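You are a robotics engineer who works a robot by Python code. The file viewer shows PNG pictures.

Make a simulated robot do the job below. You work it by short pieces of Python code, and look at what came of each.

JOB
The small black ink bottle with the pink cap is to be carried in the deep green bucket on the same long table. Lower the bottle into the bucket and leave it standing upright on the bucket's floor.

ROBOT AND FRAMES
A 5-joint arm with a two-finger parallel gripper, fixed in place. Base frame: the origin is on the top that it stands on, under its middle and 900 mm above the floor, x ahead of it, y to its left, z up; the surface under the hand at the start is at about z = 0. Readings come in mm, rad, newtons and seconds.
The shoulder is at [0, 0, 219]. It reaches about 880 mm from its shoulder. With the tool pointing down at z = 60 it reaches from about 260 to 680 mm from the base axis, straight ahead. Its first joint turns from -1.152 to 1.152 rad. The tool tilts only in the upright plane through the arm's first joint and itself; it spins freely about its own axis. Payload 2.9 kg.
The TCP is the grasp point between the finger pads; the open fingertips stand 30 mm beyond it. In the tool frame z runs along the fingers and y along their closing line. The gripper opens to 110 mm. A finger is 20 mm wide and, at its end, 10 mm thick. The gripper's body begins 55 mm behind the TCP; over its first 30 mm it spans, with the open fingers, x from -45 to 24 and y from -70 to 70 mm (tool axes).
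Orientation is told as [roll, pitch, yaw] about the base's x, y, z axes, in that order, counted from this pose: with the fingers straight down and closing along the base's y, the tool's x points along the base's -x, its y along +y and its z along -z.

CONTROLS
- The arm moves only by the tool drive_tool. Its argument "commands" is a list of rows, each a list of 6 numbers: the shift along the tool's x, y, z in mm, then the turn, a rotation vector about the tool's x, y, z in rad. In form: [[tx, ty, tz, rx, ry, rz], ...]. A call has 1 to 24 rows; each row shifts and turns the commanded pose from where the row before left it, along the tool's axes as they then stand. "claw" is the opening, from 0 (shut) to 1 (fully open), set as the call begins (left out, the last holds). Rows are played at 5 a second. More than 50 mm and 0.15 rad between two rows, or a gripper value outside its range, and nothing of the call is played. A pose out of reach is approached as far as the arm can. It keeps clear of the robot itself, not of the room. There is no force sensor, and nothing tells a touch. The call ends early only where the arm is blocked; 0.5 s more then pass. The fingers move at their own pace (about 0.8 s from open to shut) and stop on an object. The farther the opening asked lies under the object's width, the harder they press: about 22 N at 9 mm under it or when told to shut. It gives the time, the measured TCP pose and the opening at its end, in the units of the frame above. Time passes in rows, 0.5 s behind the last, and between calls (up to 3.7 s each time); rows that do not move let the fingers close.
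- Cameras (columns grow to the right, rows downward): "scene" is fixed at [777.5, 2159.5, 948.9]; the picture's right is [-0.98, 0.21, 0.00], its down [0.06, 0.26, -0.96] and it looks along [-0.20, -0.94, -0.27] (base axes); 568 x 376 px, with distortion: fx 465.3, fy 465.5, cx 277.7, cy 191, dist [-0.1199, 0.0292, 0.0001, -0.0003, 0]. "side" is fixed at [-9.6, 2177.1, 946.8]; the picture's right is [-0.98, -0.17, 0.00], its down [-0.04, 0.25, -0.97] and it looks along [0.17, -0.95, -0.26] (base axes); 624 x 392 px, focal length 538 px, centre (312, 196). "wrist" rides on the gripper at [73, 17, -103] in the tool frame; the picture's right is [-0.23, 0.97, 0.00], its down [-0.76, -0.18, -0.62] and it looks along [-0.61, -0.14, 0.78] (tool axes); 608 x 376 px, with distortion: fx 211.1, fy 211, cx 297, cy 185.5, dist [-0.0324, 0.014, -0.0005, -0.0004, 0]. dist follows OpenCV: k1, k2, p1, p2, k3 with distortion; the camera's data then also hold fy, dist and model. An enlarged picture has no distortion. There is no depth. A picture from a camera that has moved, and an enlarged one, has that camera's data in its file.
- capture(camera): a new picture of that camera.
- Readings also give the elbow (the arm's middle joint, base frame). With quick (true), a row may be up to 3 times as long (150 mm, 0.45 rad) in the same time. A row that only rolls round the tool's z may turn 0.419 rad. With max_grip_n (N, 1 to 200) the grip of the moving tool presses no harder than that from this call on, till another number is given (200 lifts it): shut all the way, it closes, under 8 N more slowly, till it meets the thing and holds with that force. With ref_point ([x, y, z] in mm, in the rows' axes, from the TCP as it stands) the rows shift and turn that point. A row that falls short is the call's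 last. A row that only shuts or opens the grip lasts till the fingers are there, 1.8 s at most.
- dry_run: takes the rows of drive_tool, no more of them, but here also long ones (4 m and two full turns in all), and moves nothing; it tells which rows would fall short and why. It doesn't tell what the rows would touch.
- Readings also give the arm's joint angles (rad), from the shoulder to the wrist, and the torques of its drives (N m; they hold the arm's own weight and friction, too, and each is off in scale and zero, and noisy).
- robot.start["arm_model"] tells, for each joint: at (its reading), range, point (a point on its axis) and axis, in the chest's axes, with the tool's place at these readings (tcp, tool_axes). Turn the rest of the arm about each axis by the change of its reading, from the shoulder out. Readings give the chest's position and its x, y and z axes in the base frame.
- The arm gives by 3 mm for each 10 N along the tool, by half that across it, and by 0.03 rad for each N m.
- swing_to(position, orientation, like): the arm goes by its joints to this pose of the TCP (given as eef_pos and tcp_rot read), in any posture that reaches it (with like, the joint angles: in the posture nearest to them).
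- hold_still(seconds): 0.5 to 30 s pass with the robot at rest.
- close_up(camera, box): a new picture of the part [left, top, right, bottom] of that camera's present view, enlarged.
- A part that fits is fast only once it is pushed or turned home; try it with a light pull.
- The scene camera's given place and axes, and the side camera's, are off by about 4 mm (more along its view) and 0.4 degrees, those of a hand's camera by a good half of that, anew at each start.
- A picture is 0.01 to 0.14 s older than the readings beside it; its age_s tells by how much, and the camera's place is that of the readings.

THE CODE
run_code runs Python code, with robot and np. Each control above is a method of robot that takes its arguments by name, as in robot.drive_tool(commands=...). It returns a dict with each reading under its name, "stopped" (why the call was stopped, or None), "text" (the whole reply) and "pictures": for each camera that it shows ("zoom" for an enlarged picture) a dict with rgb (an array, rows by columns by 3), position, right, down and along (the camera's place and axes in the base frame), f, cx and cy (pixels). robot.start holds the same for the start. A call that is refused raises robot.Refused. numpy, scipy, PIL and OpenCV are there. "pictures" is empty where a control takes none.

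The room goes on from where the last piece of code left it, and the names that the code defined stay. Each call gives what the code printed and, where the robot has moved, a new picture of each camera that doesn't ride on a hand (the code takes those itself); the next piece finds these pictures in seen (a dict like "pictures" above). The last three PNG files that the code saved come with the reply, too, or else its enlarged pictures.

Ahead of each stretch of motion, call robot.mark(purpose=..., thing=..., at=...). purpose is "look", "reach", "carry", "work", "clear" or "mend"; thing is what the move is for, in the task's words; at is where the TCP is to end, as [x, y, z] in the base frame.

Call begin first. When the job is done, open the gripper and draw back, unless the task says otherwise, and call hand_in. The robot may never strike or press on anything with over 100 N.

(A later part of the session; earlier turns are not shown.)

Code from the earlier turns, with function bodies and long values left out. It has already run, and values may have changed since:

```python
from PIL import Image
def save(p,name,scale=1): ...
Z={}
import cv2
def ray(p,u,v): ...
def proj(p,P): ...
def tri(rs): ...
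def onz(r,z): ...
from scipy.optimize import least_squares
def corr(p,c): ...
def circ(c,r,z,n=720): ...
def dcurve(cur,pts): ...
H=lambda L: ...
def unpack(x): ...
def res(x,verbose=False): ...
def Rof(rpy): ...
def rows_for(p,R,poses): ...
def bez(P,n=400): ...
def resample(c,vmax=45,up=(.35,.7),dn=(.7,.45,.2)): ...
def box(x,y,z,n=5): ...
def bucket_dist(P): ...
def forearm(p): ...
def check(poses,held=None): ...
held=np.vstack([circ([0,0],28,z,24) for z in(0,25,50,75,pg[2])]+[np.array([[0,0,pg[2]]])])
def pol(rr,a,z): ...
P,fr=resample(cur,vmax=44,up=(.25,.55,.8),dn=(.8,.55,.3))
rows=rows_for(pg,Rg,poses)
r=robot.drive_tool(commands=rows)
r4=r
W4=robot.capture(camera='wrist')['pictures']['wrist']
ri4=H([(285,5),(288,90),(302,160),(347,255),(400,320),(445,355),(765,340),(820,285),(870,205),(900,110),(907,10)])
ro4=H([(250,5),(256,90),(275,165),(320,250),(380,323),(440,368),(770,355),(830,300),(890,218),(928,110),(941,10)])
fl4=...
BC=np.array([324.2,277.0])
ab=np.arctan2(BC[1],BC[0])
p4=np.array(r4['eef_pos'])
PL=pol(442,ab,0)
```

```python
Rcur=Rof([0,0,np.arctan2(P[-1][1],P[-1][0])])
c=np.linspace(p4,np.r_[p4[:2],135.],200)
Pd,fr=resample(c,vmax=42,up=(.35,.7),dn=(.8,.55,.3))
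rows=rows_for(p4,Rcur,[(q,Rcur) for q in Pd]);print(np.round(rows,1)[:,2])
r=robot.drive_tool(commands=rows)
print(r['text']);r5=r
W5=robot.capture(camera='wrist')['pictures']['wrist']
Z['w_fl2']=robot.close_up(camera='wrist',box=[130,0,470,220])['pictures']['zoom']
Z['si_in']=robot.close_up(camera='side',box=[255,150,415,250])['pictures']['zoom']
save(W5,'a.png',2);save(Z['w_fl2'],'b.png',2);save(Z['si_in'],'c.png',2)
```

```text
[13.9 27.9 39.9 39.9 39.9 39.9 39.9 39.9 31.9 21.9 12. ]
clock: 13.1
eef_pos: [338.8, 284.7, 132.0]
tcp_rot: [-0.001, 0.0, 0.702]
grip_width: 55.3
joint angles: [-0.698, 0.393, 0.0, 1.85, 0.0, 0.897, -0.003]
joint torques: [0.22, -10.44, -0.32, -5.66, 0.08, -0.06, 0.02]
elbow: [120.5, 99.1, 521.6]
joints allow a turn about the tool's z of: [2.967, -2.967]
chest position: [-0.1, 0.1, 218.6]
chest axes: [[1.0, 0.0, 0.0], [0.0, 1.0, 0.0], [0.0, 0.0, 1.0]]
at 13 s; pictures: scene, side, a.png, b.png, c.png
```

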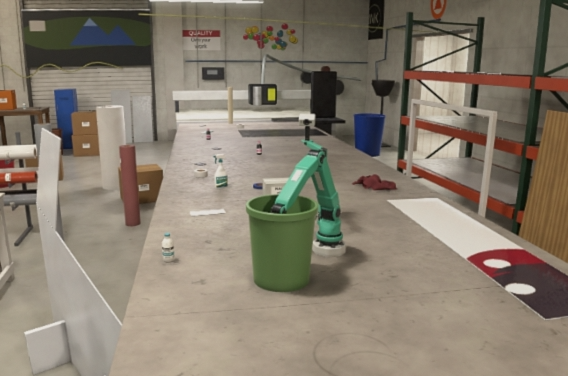

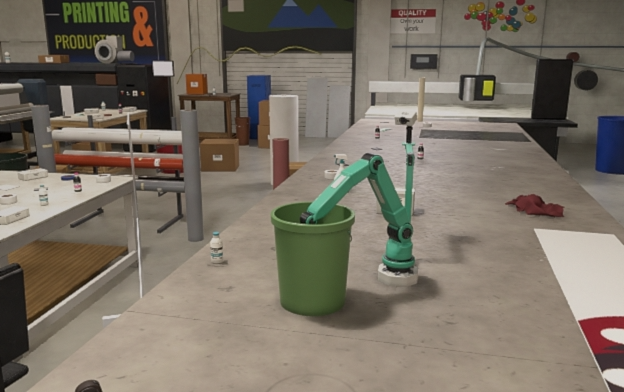

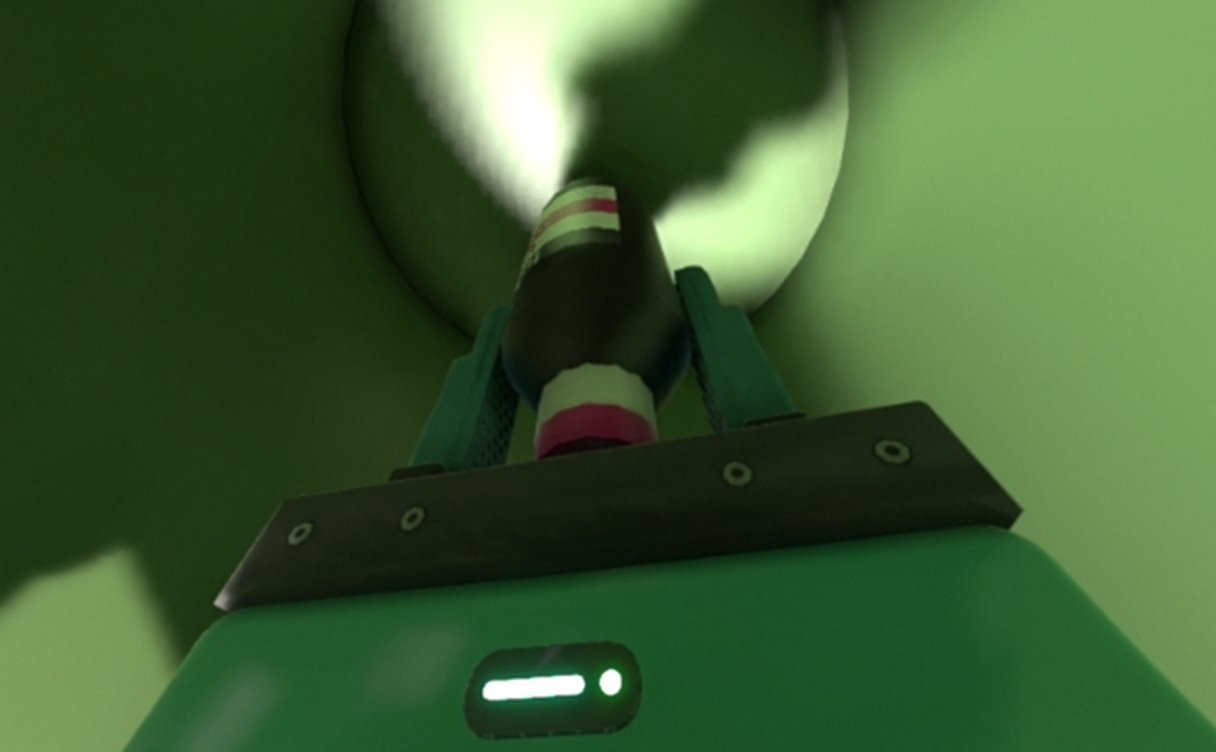

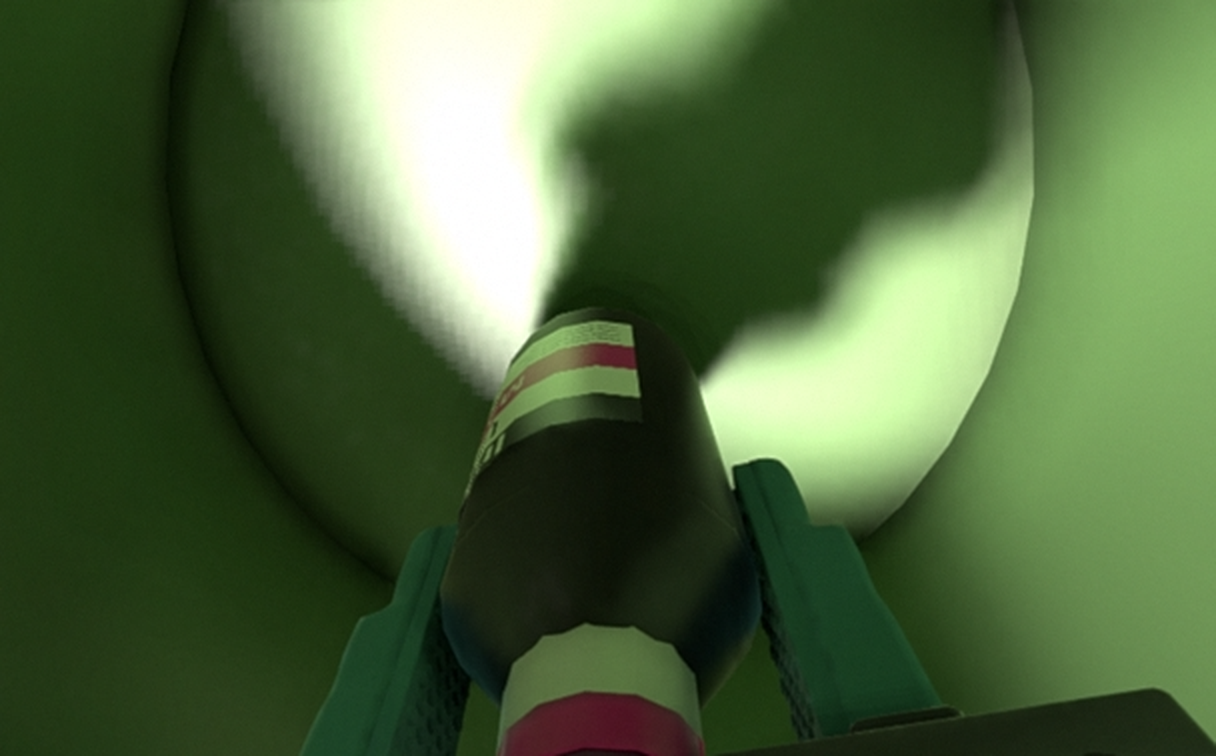

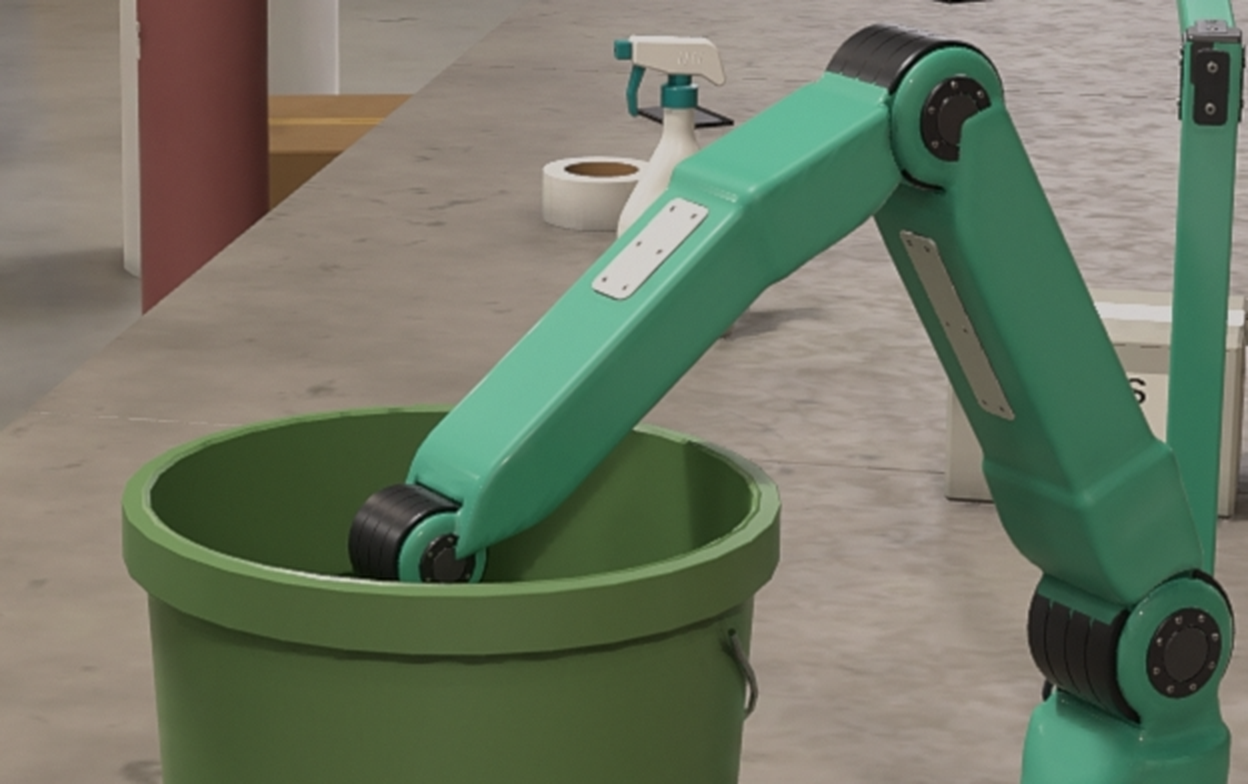

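```python
fl5=H([(186,3),(171,75),(166,170),(175,260),(200,345),(238,420),(285,488),(340,545),(390,582),(865,540),(905,503),(950,440),(990,372),(1018,287),(1033,195),(1032,95),(1016,5)])
def refine(p,pts,cen,mode):
    g=cv2.GaussianBlur(np.asarray(p['rgb']).astype(np.float32).mean(2),(0,0),0.7)
    from scipy.ndimage import map_coordinates
    out=[]
    for q in pts:
        n=(q-cen)/np.linalg.norm(q-cen);t=np.linspace(-4,4,33);tn=np.array([-n[1],n[0]])
        v=np.mean([map_coordinates(g,[q[1]+k*tn[1]+t*n[1],q[0]+k*tn[0]+t*n[0]],order=1,mode='nearest') for k in(-1,0,1)],0)
        gr=np.abs(np.gradient(np.log(v+5)));out.append(q+t[np.argmax(gr)]*n)
    return np.array(out)
for name,(A_,B_) in {'hand':(fl4,fl5),'refined':(refine(Z['w_fl'],fl4,np.array([295,150.]),0),refine(Z['w_fl2'],fl5,np.array([300,80.]),0))}.items():
    def rs(x):
        o=[]
        for cam,pp,c_ in((Z['w_fl'],A_,x[0:2]),(Z['w_fl2'],B_,x[4:6])):
            X=np.array([onz(ray(cam,*p),x[3]) for p in pp]);o.extend(np.linalg.norm(X[:,:2]-c_,axis=1)-x[2])
        o.extend((x[0:2]-x[4:6])/3)
        return np.array(o)
    ff=least_squares(rs,[325,278,123,5,325,278]);print(name,ff.x.round(1),ff.fun.std().round(2))
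for z in(0,3,6,10,15):
    X=np.array([onz(ray(Z['w_fl2'],*p),z) for p in fl5])
    ff=least_squares(lambda x:np.linalg.norm(X[:,:2]-x[:2],axis=1)-x[2],[324,275,150]);print(z,ff.x.round(1),ff.fun.std().round(2))
```

```text
hand [325.7 279.2 122.5   9.2 325.1 278.7] 0.4
refined [325.9 279.  122.7   8.3 324.6 278. ] 0.6
0 [327.3 279.8 127.5] 0.35
3 [326.6 279.5 125.9] 0.34
6 [325.9 279.1 124.3] 0.34
10 [324.9 278.6 122.1] 0.33
15 [323.7 277.9 119.4] 0.32
at 13 s; pictures: none, as the robot has not moved
```

```python
r=robot.drive_tool(commands=[[0,0,10,0,0,0],[0,0,9,0,0,0],[0,0,5,0,0,0],[0,0,2.5,0,0,0]])
print(r['text']);r6=r
Z['w_held2']=robot.close_up(camera='wrist',box=[200,70,400,240])['pictures']['zoom']
W6=robot.capture(camera='wrist')['pictures']['wrist']
save(W6,'a.png',2);save(Z['w_held2'],'b.png',2)
```

```text
clock: 14.2
eef_pos: [334.9, 284.6, 108.1]
tcp_rot: [-0.001, 0.0, 0.702]
grip_width: 55.3
joint angles: [-0.702, 0.431, 0.0, 1.874, 0.0, 0.834, 0.0]
joint torques: [-0.21, -11.04, -0.2, -5.08, 0.05, -0.02, 0.06]
elbow: [128.9, 107.5, 515.8]
joints allow a turn about the tool's z of: [2.967, -2.967]
chest position: [-0.1, 0.1, 218.6]
chest axes: [[1.0, 0.0, 0.0], [0.0, 1.0, 0.0], [0.0, 0.0, 1.0]]
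at 14 s; pictures: scene, side, a.png, b.png
```

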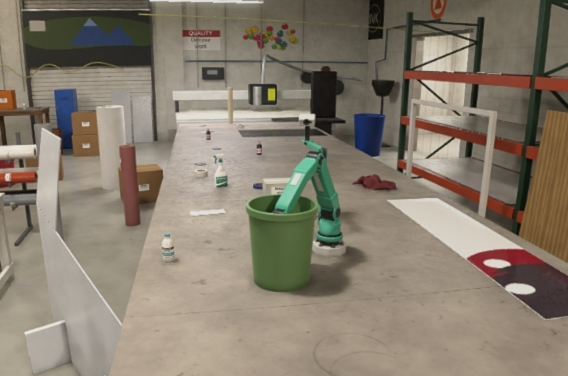

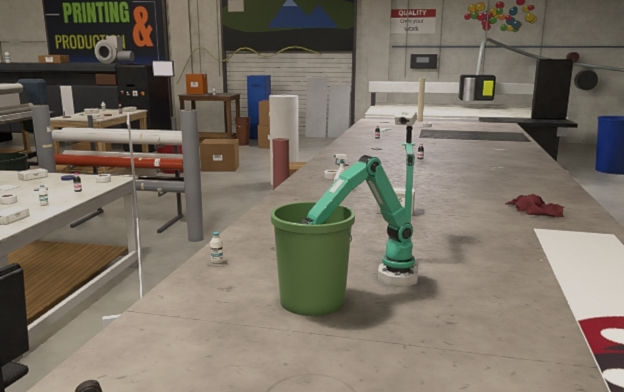

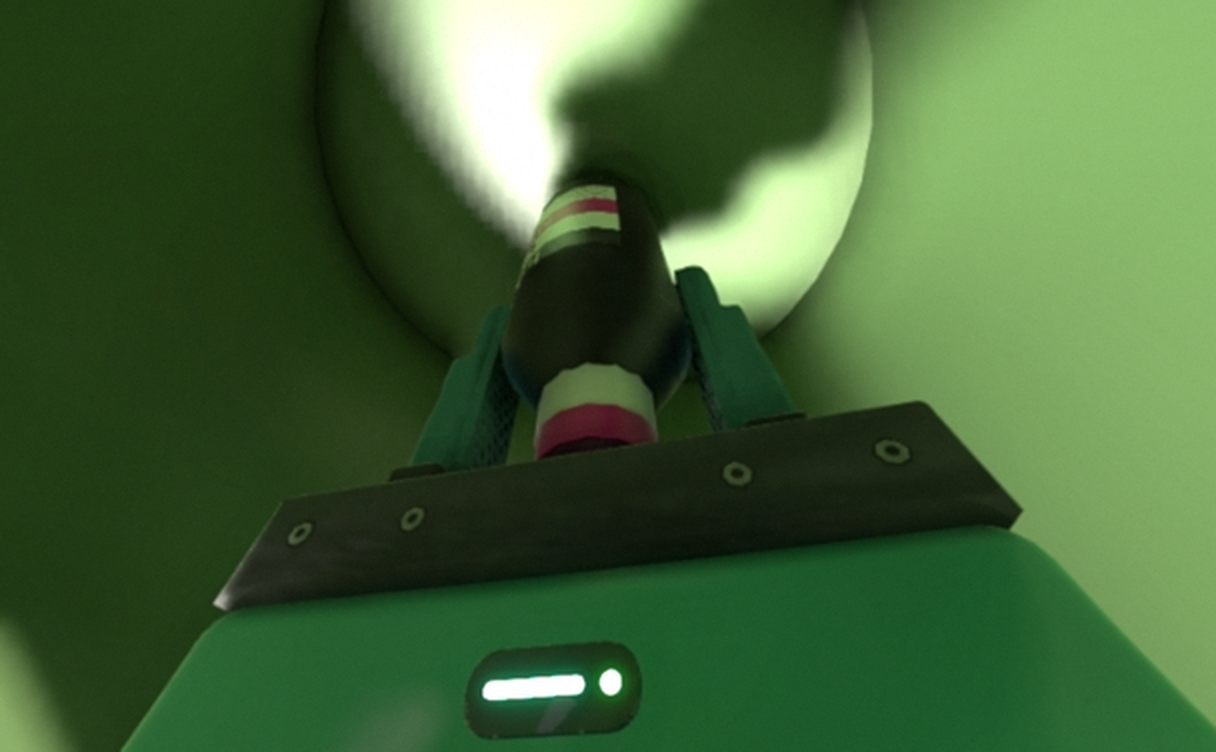

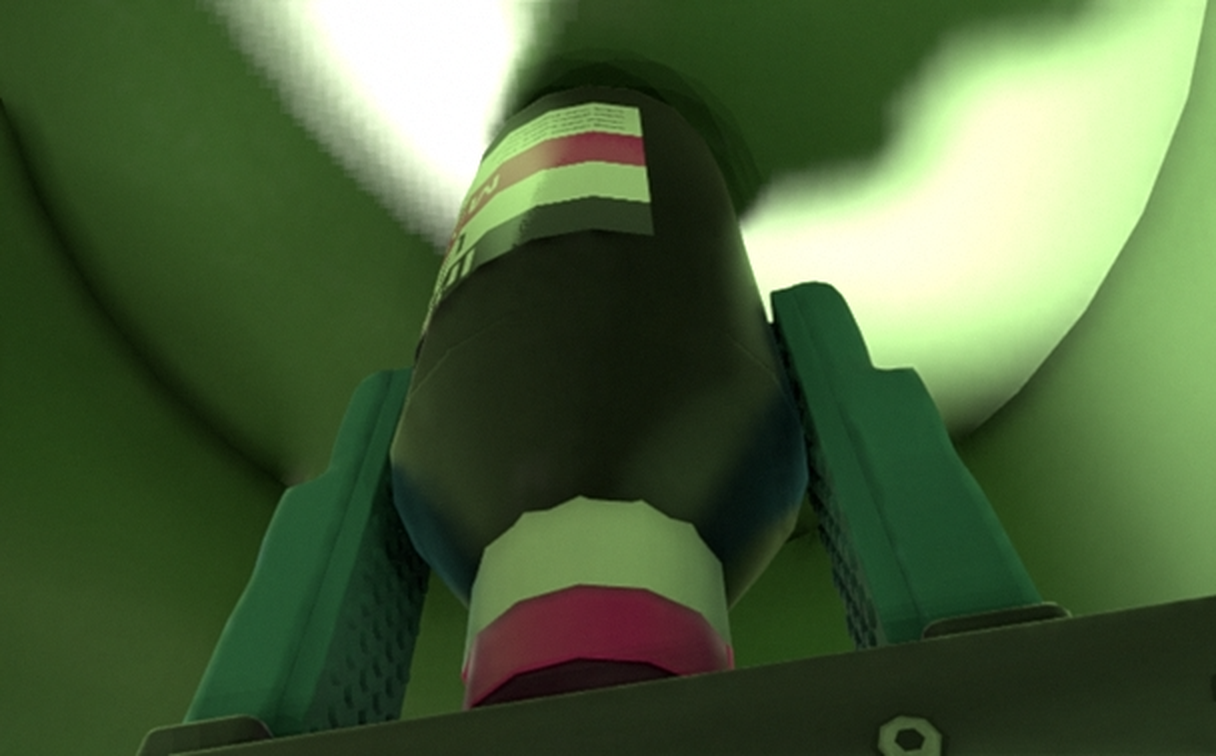

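```python
r=robot.drive_tool(commands=[[0,0,2.5,0,0,0],[0,0,1.5,0,0,0]])
print(r['text']);r7=r
Z['w_held3']=robot.close_up(camera='wrist',box=[200,70,400,240])['pictures']['zoom']
save(Z['w_held3'],'b.png',2)
```

```text
clock: 15.0
eef_pos: [336.4, 285.9, 105.2]
tcp_rot: [-0.001, 0.0, 0.702]
grip_width: 55.3
joint angles: [-0.703, 0.438, 0.0, 1.873, 0.0, 0.831, 0.0]
joint torques: [0.33, -9.1, -0.11, -4.49, 0.04, -0.24, 0.02]
elbow: [128.4, 111.9, 515.6]
joints allow a turn about the tool's z of: [2.967, -2.967]
chest position: [-0.1, 0.1, 218.6]
chest axes: [[1.0, 0.0, 0.0], [0.0, 1.0, 0.0], [0.0, 0.0, 1.0]]
at 15 s; pictures: scene, side, b.png
```

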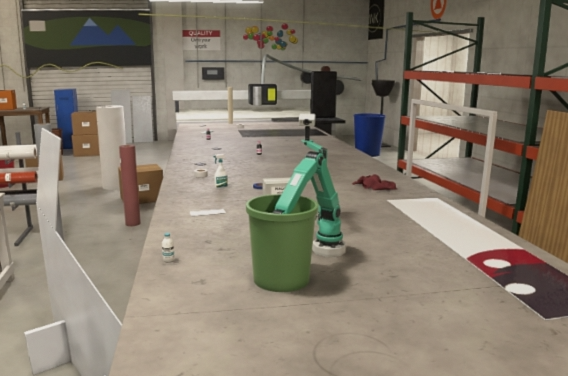

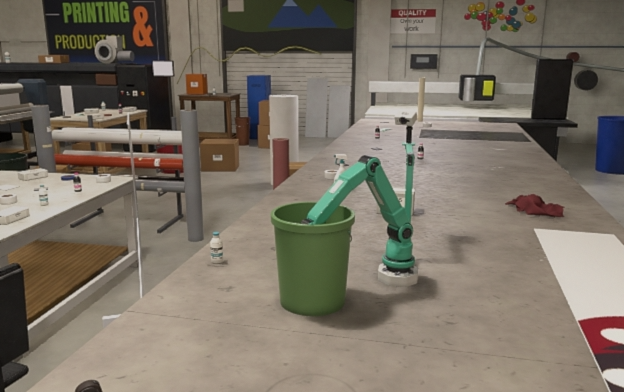

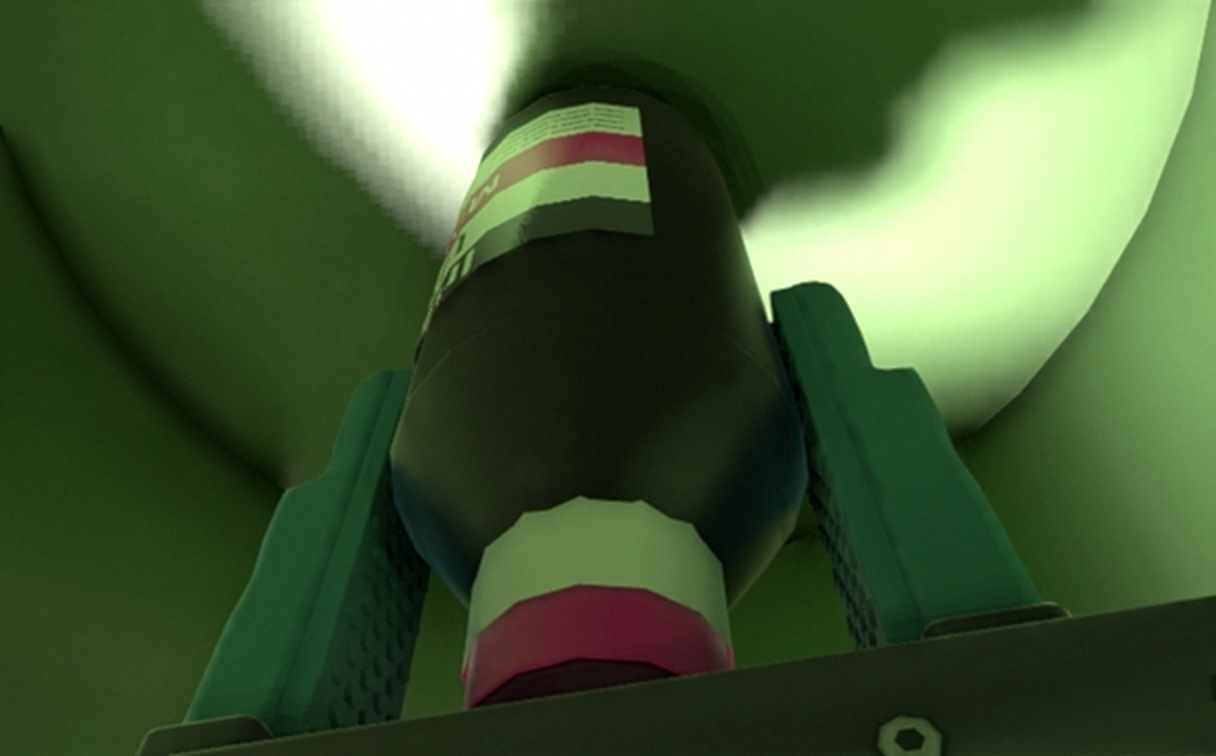

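```python
p7=np.array(r7['eef_pos'])
robot.mark(purpose='clear',thing='small black ink bottle with the pink cap',at=[float(p7[0]),float(p7[1]),470.])
r=robot.drive_tool(commands=[[0,0,0,0,0,0]],claw=0.8)
print(r['text']);r8=r
Z['w_rel']=robot.close_up(camera='wrist',box=[200,70,400,240])['pictures']['zoom']
save(Z['w_rel'],'b.png',2)
```

```text
clock: 15.8
eef_pos: [338.6, 285.5, 103.9]
tcp_rot: [-0.001, 0.0, 0.702]
grip_width: 88.4
joint angles: [-0.703, 0.442, 0.0, 1.874, 0.0, 0.824, 0.0]
joint torques: [0.12, -10.07, -0.29, -4.48, 0.06, 0.04, 0.02]
elbow: [131.1, 108.2, 511.8]
joints allow a turn about the tool's z of: [2.967, -2.967]
chest position: [-0.1, 0.1, 218.6]
chest axes: [[1.0, 0.0, 0.0], [0.0, 1.0, 0.0], [0.0, 0.0, 1.0]]
at 16 s; pictures: scene, side, b.png
```

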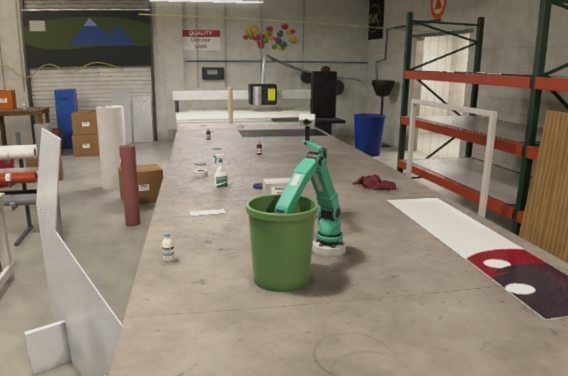

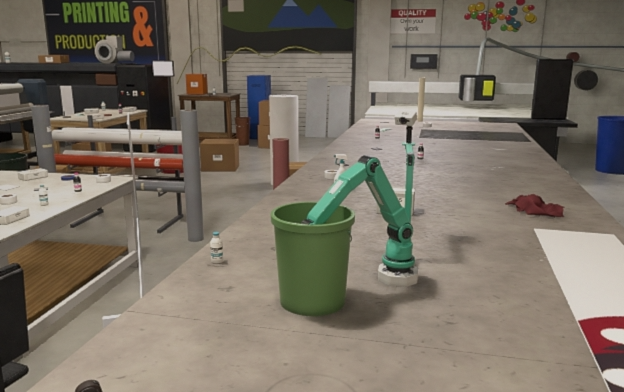

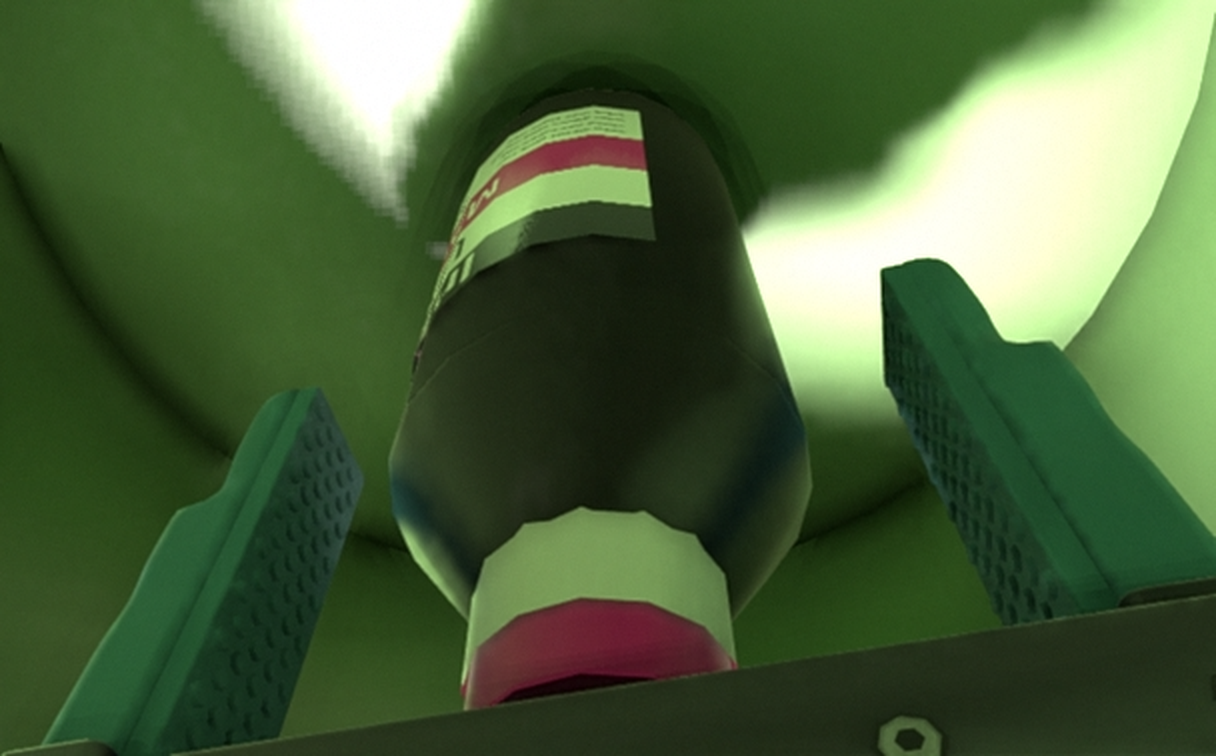

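```python
c=np.linspace([0,0,0],[0,0,-372.],200)
Pd,fr=resample(c,vmax=46,up=(.3,.65),dn=(.75,.4))
dz=np.diff(np.r_[0,Pd[:,2]]);print(dz.round(1))
r=robot.drive_tool(commands=[[0,0,float(d),0,0,0] for d in dz],claw=1.0)
print(r['text'])
Z['w_end']=robot.close_up(camera='wrist',box=[225,0,375,110])['pictures']['zoom']
Z['si_end']=robot.close_up(camera='side',box=[230,190,390,325])['pictures']['zoom']
e=Z['w_end'];im=Image.fromarray(np.asarray(e['rgb']).astype(np.uint8)).resize((e['rgb'].shape[1]*2,e['rgb'].shape[0]*2),Image.LANCZOS)
im.save('a.png');save(Z['si_end'],'b.png',1)
print('expected cap top px',proj(e,np.array([337.,285.3,149.]))*2,'foot',proj(e,np.array([337.,285.3,7.]))*2)
```

```text
[-13.8 -29.9 -45.9 -45.9 -45.9 -45.9 -45.9 -45.9 -34.4 -18.4]
clock: 18.5
eef_pos: [336.7, 286.0, 476.0]
tcp_rot: [-0.001, 0.001, 0.702]
grip_width: 109.9
joint angles: [-0.703, 0.314, 0.0, 0.904, 0.0, 1.923, 0.002]
joint torques: [-0.06, -8.9, -0.11, -5.48, 0.07, 0.13, 0.04]
elbow: [99.6, 88.3, 532.9]
joints allow a turn about the tool's z of: [2.967, -2.967]
chest position: [-0.1, 0.1, 218.6]
chest axes: [[1.0, 0.0, 0.0], [0.0, 1.0, 0.0], [0.0, 0.0, 1.0]]
expected cap top px [[583.92493313 487.77697831]] foot [[583.99851234 408.98236221]]
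at 18 s; pictures: scene, side, a.png, b.png
```

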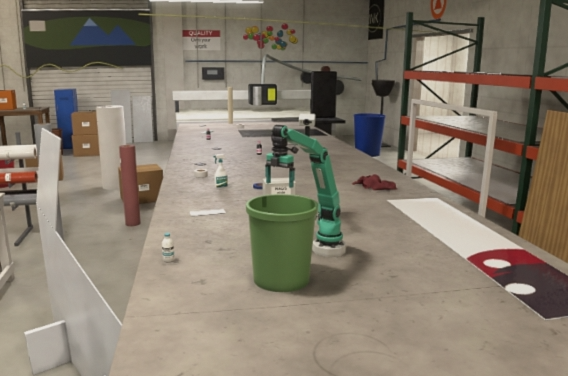

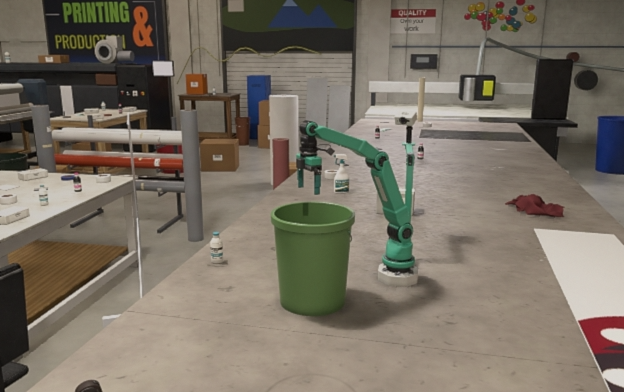

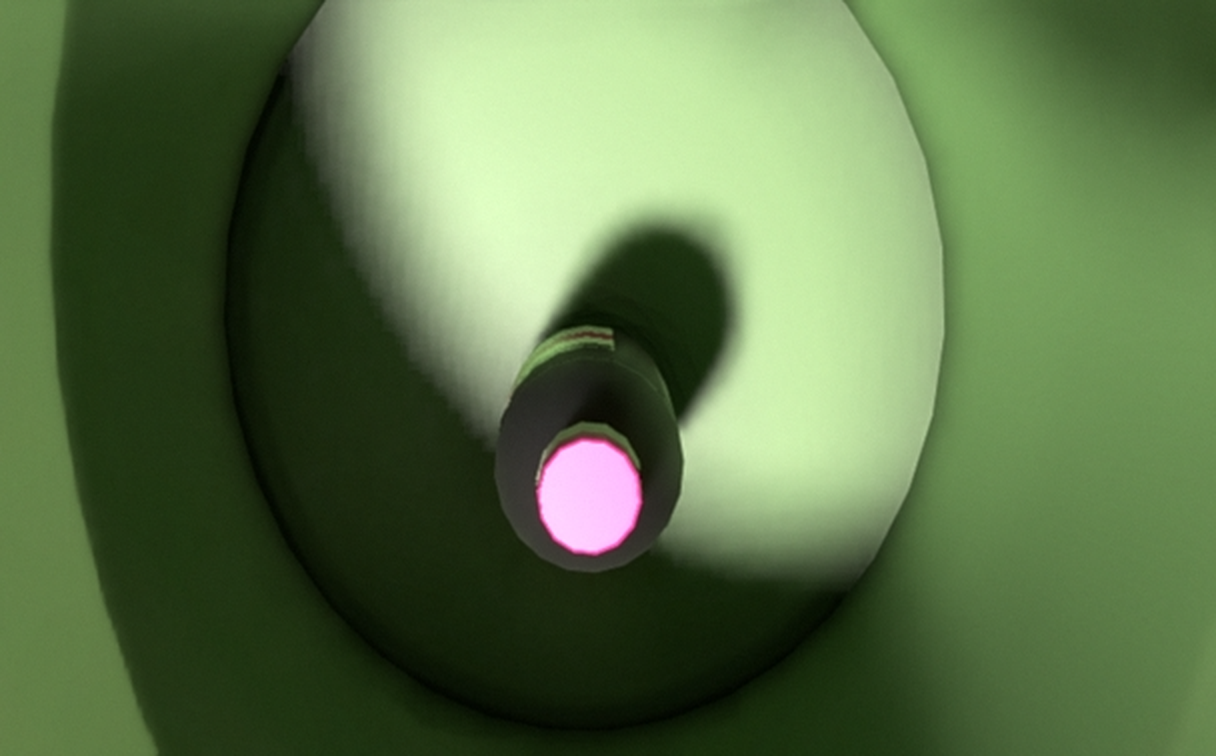

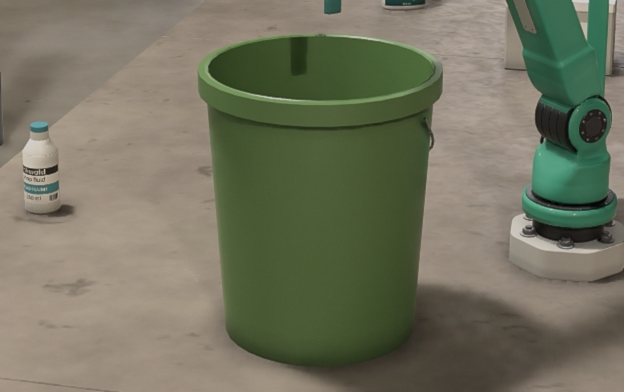

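Request:
hand_in()

```text
Handed in.
```

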